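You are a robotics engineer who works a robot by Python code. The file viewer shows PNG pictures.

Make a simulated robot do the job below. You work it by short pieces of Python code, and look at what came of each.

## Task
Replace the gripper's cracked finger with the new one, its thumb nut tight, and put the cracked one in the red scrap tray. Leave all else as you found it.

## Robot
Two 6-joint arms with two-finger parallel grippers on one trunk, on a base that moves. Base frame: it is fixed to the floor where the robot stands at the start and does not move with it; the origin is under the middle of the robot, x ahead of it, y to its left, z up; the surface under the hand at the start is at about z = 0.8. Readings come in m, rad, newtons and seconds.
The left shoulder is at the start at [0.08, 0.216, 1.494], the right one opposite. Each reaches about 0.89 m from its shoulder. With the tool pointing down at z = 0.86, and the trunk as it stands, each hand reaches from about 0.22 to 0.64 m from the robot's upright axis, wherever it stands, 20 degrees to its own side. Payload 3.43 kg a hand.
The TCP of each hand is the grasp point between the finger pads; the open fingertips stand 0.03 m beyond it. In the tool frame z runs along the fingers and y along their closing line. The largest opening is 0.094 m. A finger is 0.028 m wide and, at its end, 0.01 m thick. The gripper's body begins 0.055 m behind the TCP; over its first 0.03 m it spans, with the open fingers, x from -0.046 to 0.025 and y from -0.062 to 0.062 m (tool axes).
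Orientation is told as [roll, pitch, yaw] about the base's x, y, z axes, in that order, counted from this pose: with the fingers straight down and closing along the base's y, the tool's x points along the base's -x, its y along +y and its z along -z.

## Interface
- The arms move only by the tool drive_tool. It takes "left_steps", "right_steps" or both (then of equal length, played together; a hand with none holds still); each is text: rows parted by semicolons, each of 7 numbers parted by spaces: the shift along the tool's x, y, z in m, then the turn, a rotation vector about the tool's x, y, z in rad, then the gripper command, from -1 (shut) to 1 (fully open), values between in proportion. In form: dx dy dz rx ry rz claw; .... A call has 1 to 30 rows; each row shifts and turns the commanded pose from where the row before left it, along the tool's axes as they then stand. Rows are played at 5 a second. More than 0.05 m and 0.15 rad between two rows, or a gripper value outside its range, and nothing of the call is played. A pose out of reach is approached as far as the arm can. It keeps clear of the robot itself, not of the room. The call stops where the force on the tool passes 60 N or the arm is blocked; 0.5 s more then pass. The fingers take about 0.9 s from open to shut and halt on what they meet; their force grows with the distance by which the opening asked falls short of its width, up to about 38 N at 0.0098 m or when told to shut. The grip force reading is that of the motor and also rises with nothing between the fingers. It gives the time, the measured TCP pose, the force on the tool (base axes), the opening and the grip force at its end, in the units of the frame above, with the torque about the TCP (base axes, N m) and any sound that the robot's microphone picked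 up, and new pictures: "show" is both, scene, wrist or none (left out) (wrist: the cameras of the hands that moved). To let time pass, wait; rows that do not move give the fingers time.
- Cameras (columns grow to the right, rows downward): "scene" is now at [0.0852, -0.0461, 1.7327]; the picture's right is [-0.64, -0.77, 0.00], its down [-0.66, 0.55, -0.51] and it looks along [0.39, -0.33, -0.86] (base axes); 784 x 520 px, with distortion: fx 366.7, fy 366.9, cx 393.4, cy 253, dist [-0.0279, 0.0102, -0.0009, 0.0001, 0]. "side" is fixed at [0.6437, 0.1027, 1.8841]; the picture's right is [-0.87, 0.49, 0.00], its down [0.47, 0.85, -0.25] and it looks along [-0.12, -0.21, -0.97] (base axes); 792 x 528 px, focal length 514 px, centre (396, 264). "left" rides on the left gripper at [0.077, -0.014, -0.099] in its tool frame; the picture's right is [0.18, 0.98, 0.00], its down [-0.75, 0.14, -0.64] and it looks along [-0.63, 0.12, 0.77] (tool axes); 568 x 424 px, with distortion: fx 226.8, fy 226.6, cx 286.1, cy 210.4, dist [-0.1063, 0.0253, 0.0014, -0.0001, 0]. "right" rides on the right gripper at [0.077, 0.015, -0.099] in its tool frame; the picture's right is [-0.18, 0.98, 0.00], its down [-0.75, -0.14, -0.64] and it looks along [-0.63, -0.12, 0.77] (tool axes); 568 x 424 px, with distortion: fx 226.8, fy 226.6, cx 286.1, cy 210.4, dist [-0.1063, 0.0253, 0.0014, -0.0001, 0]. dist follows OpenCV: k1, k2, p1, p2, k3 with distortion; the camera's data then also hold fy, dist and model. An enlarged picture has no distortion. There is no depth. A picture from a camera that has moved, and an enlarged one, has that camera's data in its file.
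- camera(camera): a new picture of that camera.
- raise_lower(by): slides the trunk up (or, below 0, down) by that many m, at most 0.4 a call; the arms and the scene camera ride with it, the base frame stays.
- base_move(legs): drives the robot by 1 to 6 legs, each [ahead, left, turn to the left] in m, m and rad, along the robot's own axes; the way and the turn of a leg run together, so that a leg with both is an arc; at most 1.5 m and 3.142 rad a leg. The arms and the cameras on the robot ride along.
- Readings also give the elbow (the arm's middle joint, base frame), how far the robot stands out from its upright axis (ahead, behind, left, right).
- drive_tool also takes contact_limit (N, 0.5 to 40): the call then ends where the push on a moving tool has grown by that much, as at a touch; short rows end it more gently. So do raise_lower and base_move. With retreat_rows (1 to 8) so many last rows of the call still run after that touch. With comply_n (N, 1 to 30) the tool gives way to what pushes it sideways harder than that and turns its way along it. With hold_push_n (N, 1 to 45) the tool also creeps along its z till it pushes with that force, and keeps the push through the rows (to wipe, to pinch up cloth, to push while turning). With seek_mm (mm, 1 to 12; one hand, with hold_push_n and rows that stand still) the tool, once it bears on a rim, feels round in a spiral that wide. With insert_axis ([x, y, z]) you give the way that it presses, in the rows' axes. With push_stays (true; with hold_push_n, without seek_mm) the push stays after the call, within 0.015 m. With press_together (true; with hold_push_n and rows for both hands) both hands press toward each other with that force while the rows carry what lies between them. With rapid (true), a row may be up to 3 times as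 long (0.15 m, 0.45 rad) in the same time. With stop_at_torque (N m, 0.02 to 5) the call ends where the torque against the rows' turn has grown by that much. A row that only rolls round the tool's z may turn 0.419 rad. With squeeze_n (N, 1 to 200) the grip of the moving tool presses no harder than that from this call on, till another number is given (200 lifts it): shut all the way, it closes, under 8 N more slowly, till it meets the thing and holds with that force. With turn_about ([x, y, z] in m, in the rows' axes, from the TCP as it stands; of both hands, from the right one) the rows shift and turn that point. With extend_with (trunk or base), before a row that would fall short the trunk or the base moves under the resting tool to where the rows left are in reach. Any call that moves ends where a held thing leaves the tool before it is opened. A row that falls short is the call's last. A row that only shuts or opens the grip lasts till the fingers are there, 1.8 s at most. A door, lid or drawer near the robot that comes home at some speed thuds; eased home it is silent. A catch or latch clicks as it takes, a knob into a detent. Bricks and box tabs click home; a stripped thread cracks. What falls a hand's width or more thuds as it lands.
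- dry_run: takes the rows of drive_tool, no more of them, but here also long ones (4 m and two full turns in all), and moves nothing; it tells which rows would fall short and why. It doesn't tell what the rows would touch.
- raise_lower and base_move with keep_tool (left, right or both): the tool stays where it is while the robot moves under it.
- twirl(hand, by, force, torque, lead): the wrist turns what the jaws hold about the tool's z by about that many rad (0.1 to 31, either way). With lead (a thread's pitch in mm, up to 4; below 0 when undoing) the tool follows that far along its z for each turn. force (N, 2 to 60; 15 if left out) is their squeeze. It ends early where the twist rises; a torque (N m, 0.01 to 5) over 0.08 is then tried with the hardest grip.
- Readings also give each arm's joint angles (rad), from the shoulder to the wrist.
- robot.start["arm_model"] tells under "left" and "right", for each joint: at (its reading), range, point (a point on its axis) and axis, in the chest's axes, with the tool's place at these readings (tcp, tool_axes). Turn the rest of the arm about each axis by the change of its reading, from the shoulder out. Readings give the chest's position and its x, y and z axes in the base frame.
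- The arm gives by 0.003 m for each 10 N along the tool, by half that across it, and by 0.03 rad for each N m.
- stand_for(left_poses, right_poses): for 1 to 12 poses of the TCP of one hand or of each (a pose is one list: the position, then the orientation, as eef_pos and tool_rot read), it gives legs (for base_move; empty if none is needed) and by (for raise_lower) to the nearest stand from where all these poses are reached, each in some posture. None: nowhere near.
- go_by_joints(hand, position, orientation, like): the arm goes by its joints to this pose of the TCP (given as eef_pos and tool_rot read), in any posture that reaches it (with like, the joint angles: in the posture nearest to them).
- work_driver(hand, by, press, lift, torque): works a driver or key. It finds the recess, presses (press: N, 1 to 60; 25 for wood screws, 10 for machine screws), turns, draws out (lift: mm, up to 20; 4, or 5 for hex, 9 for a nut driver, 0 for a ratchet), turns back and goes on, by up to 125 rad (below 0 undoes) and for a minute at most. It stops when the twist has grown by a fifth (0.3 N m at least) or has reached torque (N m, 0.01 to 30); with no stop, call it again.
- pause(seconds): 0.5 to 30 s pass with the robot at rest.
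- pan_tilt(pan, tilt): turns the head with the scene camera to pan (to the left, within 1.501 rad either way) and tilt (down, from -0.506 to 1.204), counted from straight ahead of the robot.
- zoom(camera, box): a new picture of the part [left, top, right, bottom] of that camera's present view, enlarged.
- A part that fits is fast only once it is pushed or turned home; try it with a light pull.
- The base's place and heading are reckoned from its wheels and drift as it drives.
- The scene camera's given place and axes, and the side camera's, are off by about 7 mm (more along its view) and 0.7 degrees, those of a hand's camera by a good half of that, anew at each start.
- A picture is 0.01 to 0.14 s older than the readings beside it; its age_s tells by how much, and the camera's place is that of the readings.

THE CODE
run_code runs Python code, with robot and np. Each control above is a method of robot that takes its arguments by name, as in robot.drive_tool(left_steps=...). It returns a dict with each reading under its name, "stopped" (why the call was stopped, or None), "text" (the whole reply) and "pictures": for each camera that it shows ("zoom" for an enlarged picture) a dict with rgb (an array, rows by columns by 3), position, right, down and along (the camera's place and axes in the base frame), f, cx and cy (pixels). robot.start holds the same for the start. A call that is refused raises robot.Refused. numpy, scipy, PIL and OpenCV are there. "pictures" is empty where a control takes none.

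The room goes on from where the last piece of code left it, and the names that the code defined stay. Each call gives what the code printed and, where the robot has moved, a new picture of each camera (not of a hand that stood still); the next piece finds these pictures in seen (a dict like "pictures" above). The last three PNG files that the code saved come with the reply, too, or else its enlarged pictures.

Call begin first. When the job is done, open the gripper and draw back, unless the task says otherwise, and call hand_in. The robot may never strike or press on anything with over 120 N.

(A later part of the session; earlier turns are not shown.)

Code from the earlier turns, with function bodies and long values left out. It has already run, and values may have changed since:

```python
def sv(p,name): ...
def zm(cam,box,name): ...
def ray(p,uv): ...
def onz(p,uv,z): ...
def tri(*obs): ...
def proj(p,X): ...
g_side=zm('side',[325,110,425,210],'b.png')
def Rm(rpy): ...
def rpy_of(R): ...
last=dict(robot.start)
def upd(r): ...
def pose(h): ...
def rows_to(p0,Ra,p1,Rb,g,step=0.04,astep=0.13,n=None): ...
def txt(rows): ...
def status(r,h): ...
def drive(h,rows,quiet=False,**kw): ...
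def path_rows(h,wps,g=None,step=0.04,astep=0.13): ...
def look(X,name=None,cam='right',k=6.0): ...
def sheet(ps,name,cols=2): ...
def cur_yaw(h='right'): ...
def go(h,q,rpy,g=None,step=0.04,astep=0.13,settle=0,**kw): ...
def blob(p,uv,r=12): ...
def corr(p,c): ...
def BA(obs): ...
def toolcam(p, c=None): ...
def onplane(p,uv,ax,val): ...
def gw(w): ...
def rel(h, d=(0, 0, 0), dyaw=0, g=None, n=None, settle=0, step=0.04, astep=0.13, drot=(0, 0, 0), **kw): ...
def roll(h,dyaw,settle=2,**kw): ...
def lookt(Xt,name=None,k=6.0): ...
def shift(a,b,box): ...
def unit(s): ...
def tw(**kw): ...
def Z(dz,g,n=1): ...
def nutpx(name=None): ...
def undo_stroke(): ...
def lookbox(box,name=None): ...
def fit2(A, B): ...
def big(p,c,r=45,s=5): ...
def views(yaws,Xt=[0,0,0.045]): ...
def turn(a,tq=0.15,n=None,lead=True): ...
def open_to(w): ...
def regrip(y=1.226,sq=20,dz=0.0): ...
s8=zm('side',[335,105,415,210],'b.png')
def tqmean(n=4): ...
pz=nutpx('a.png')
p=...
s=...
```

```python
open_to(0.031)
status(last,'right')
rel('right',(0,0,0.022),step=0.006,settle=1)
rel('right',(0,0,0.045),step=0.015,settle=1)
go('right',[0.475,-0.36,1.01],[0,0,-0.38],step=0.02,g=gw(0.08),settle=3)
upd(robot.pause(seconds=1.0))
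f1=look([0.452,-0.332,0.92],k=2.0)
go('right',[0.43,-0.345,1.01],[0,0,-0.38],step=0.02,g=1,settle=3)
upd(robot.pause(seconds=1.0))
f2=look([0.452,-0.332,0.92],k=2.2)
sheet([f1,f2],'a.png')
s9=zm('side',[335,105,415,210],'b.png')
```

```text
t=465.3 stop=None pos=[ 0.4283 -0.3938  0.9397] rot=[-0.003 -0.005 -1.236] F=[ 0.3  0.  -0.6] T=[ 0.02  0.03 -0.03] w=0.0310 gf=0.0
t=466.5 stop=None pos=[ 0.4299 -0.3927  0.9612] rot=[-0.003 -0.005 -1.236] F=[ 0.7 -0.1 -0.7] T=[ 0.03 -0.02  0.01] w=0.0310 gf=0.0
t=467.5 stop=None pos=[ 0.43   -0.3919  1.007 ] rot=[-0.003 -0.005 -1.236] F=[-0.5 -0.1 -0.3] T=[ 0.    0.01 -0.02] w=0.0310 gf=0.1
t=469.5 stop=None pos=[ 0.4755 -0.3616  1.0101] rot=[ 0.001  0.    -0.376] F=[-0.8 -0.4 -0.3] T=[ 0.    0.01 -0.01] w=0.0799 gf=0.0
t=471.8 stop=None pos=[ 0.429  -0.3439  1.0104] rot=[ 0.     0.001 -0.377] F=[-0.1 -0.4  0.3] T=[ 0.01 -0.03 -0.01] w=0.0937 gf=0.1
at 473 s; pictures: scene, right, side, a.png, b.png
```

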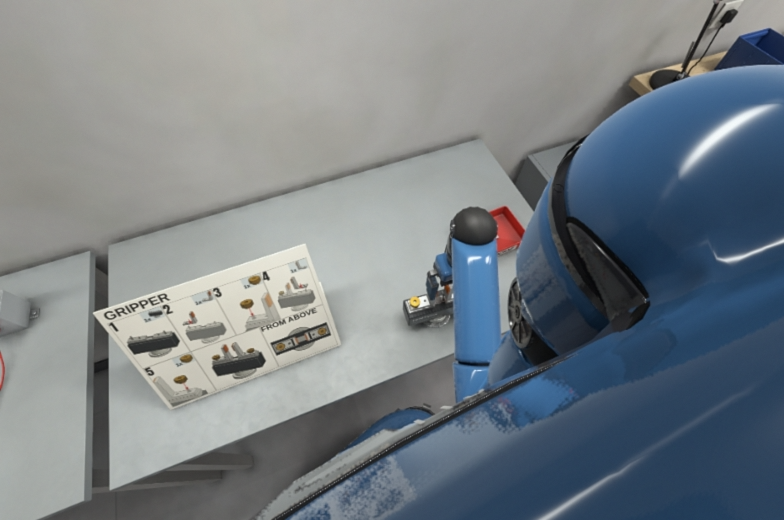

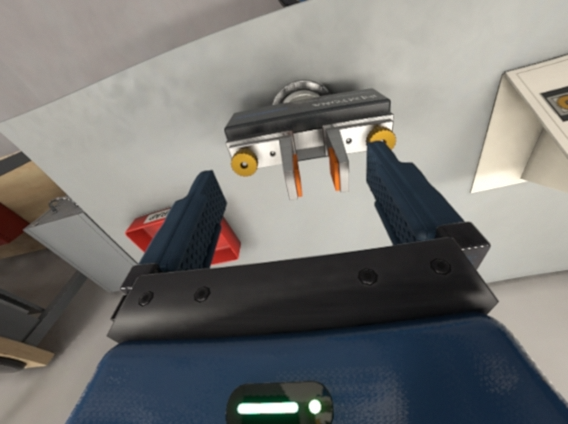

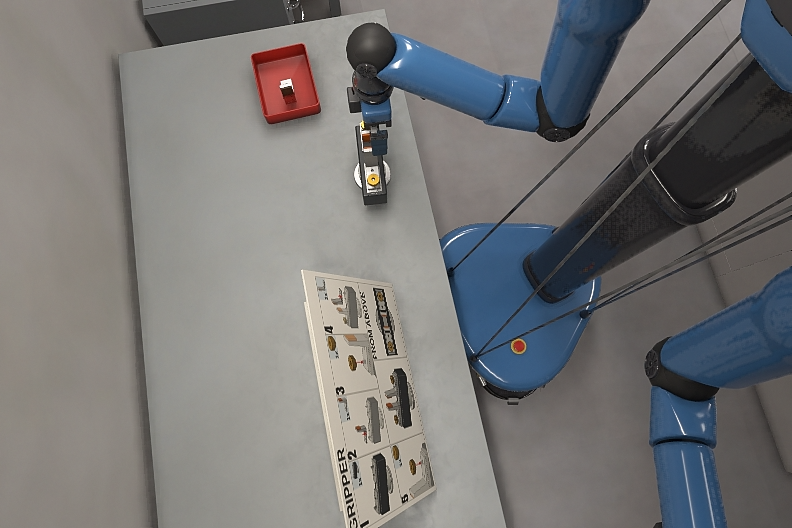

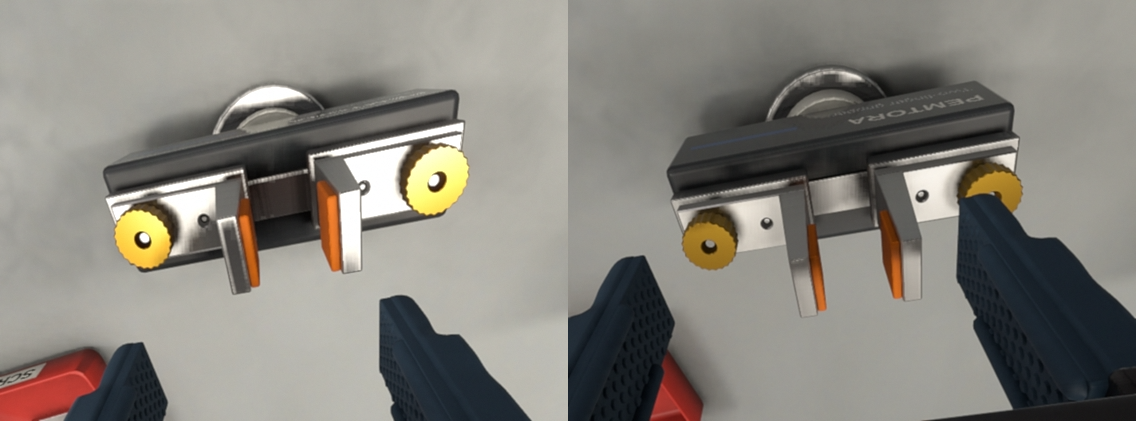

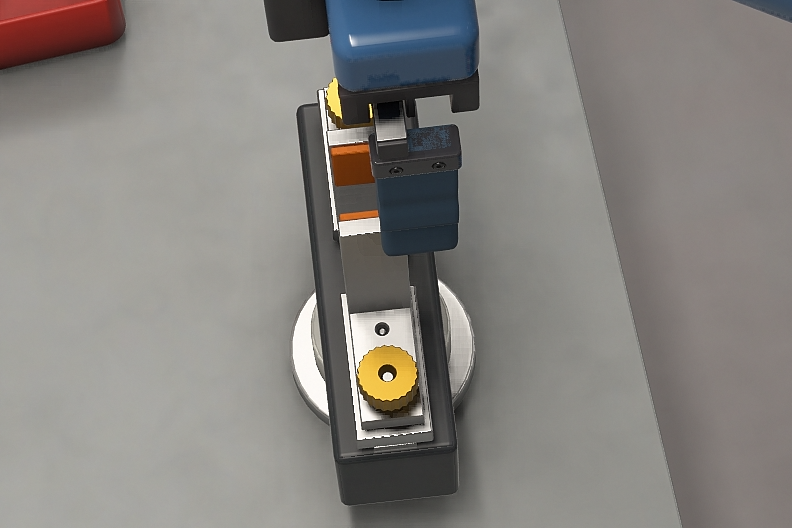

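```python
go('right',[0.43,-0.40,1.022],[0,0,0],step=0.02,settle=1)
r=upd(robot.base_move(legs=[[-0.17,-0.03,0]]));status(r,'right')
upd(robot.pause(seconds=2.0))
e1=zm('scene',[335,222,440,302],'a.png')
e2=zm('side',[235,35,425,215],'b.png')
e3=zm('scene',[335,222,440,302]);e4=zm('side',[325,110,425,210]);sheet([g_side,e4],'c.png')
```

```text
t=474.0 stop=None pos=[ 0.4309 -0.4008  1.0194] rot=[ 0.007 -0.002 -0.002] F=[0.4 0.  0. ] T=[-0.01  0.    0.01] w=0.0937 gf=0.1
t=476.0 stop=None pos=[ 0.2607 -0.431   1.021 ] rot=[ 0.007 -0.002 -0.004] F=[-0.7 -0.3  0.6] T=[0.   0.01 0.02] w=0.0937 gf=0.1
Traceback (most recent call last):
  File "code53", line 6, in <module>
    e3=zm('scene',[335,222,440,302]);e4=zm('side',[325,110,425,210]);sheet([g_side,e4],'c.png')
TypeError: zm() missing 1 required positional argument: 'name'
at 478 s; pictures: scene, right, left, side, a.png, b.png
```

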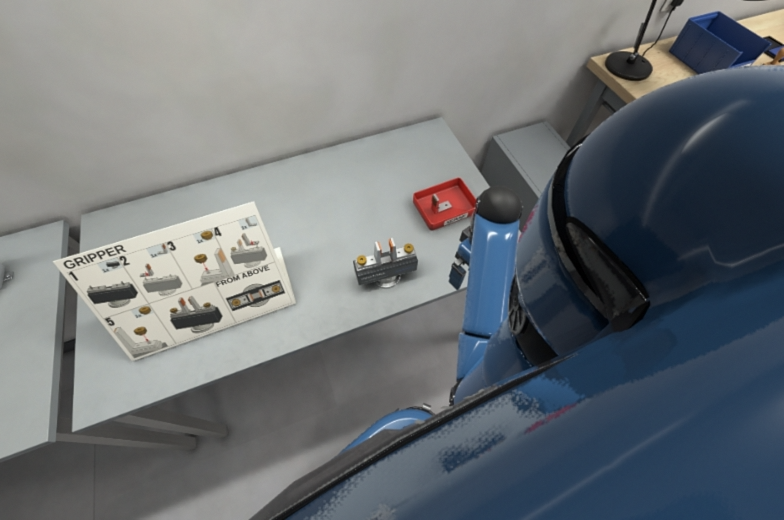

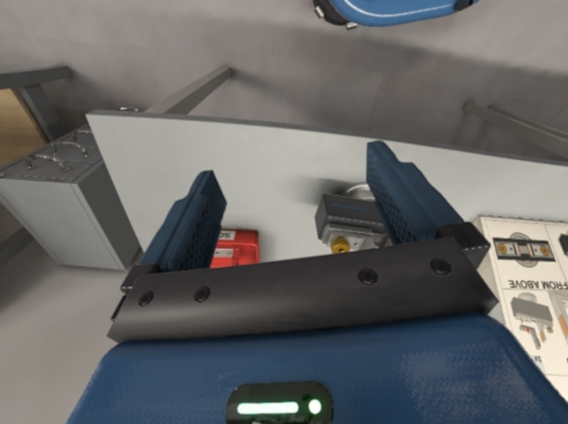

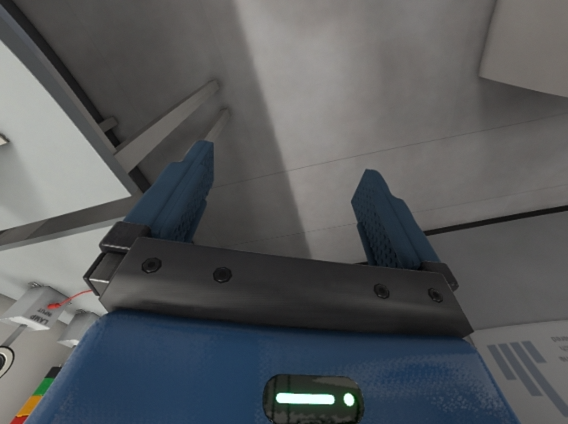

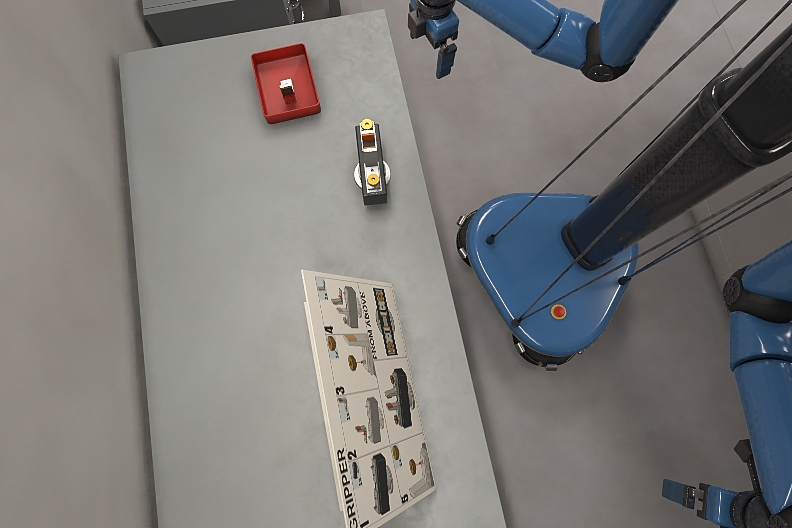

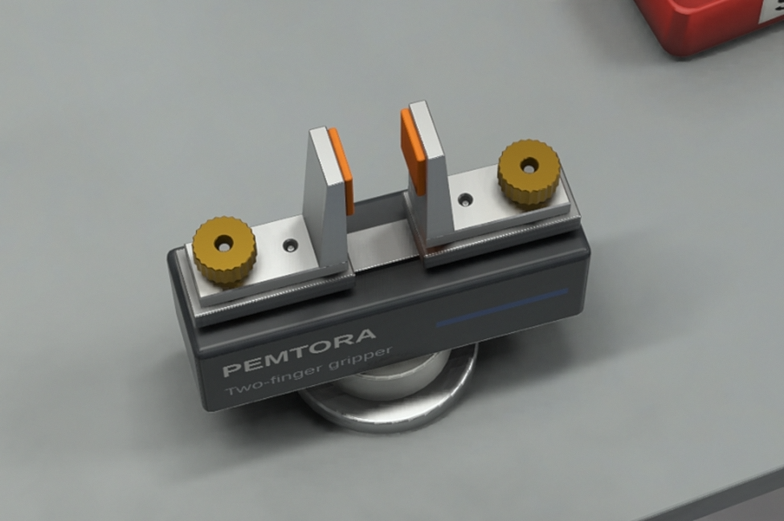

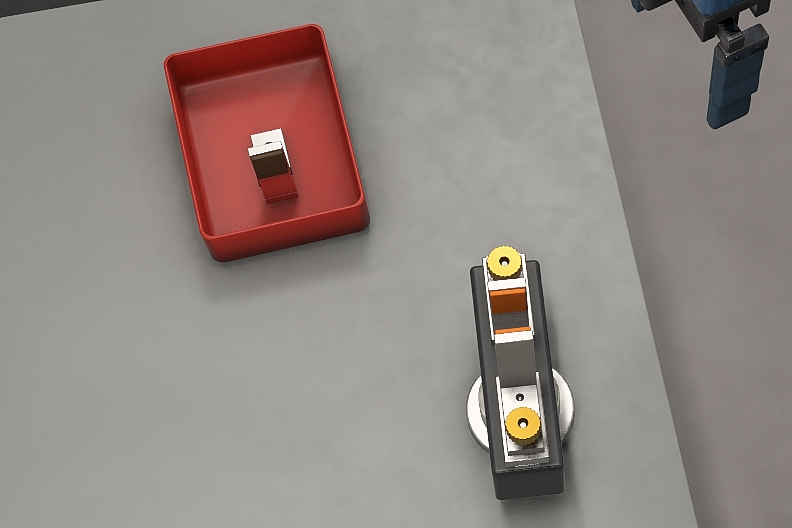

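Request:
hand_in()

```text
Handed in.
```

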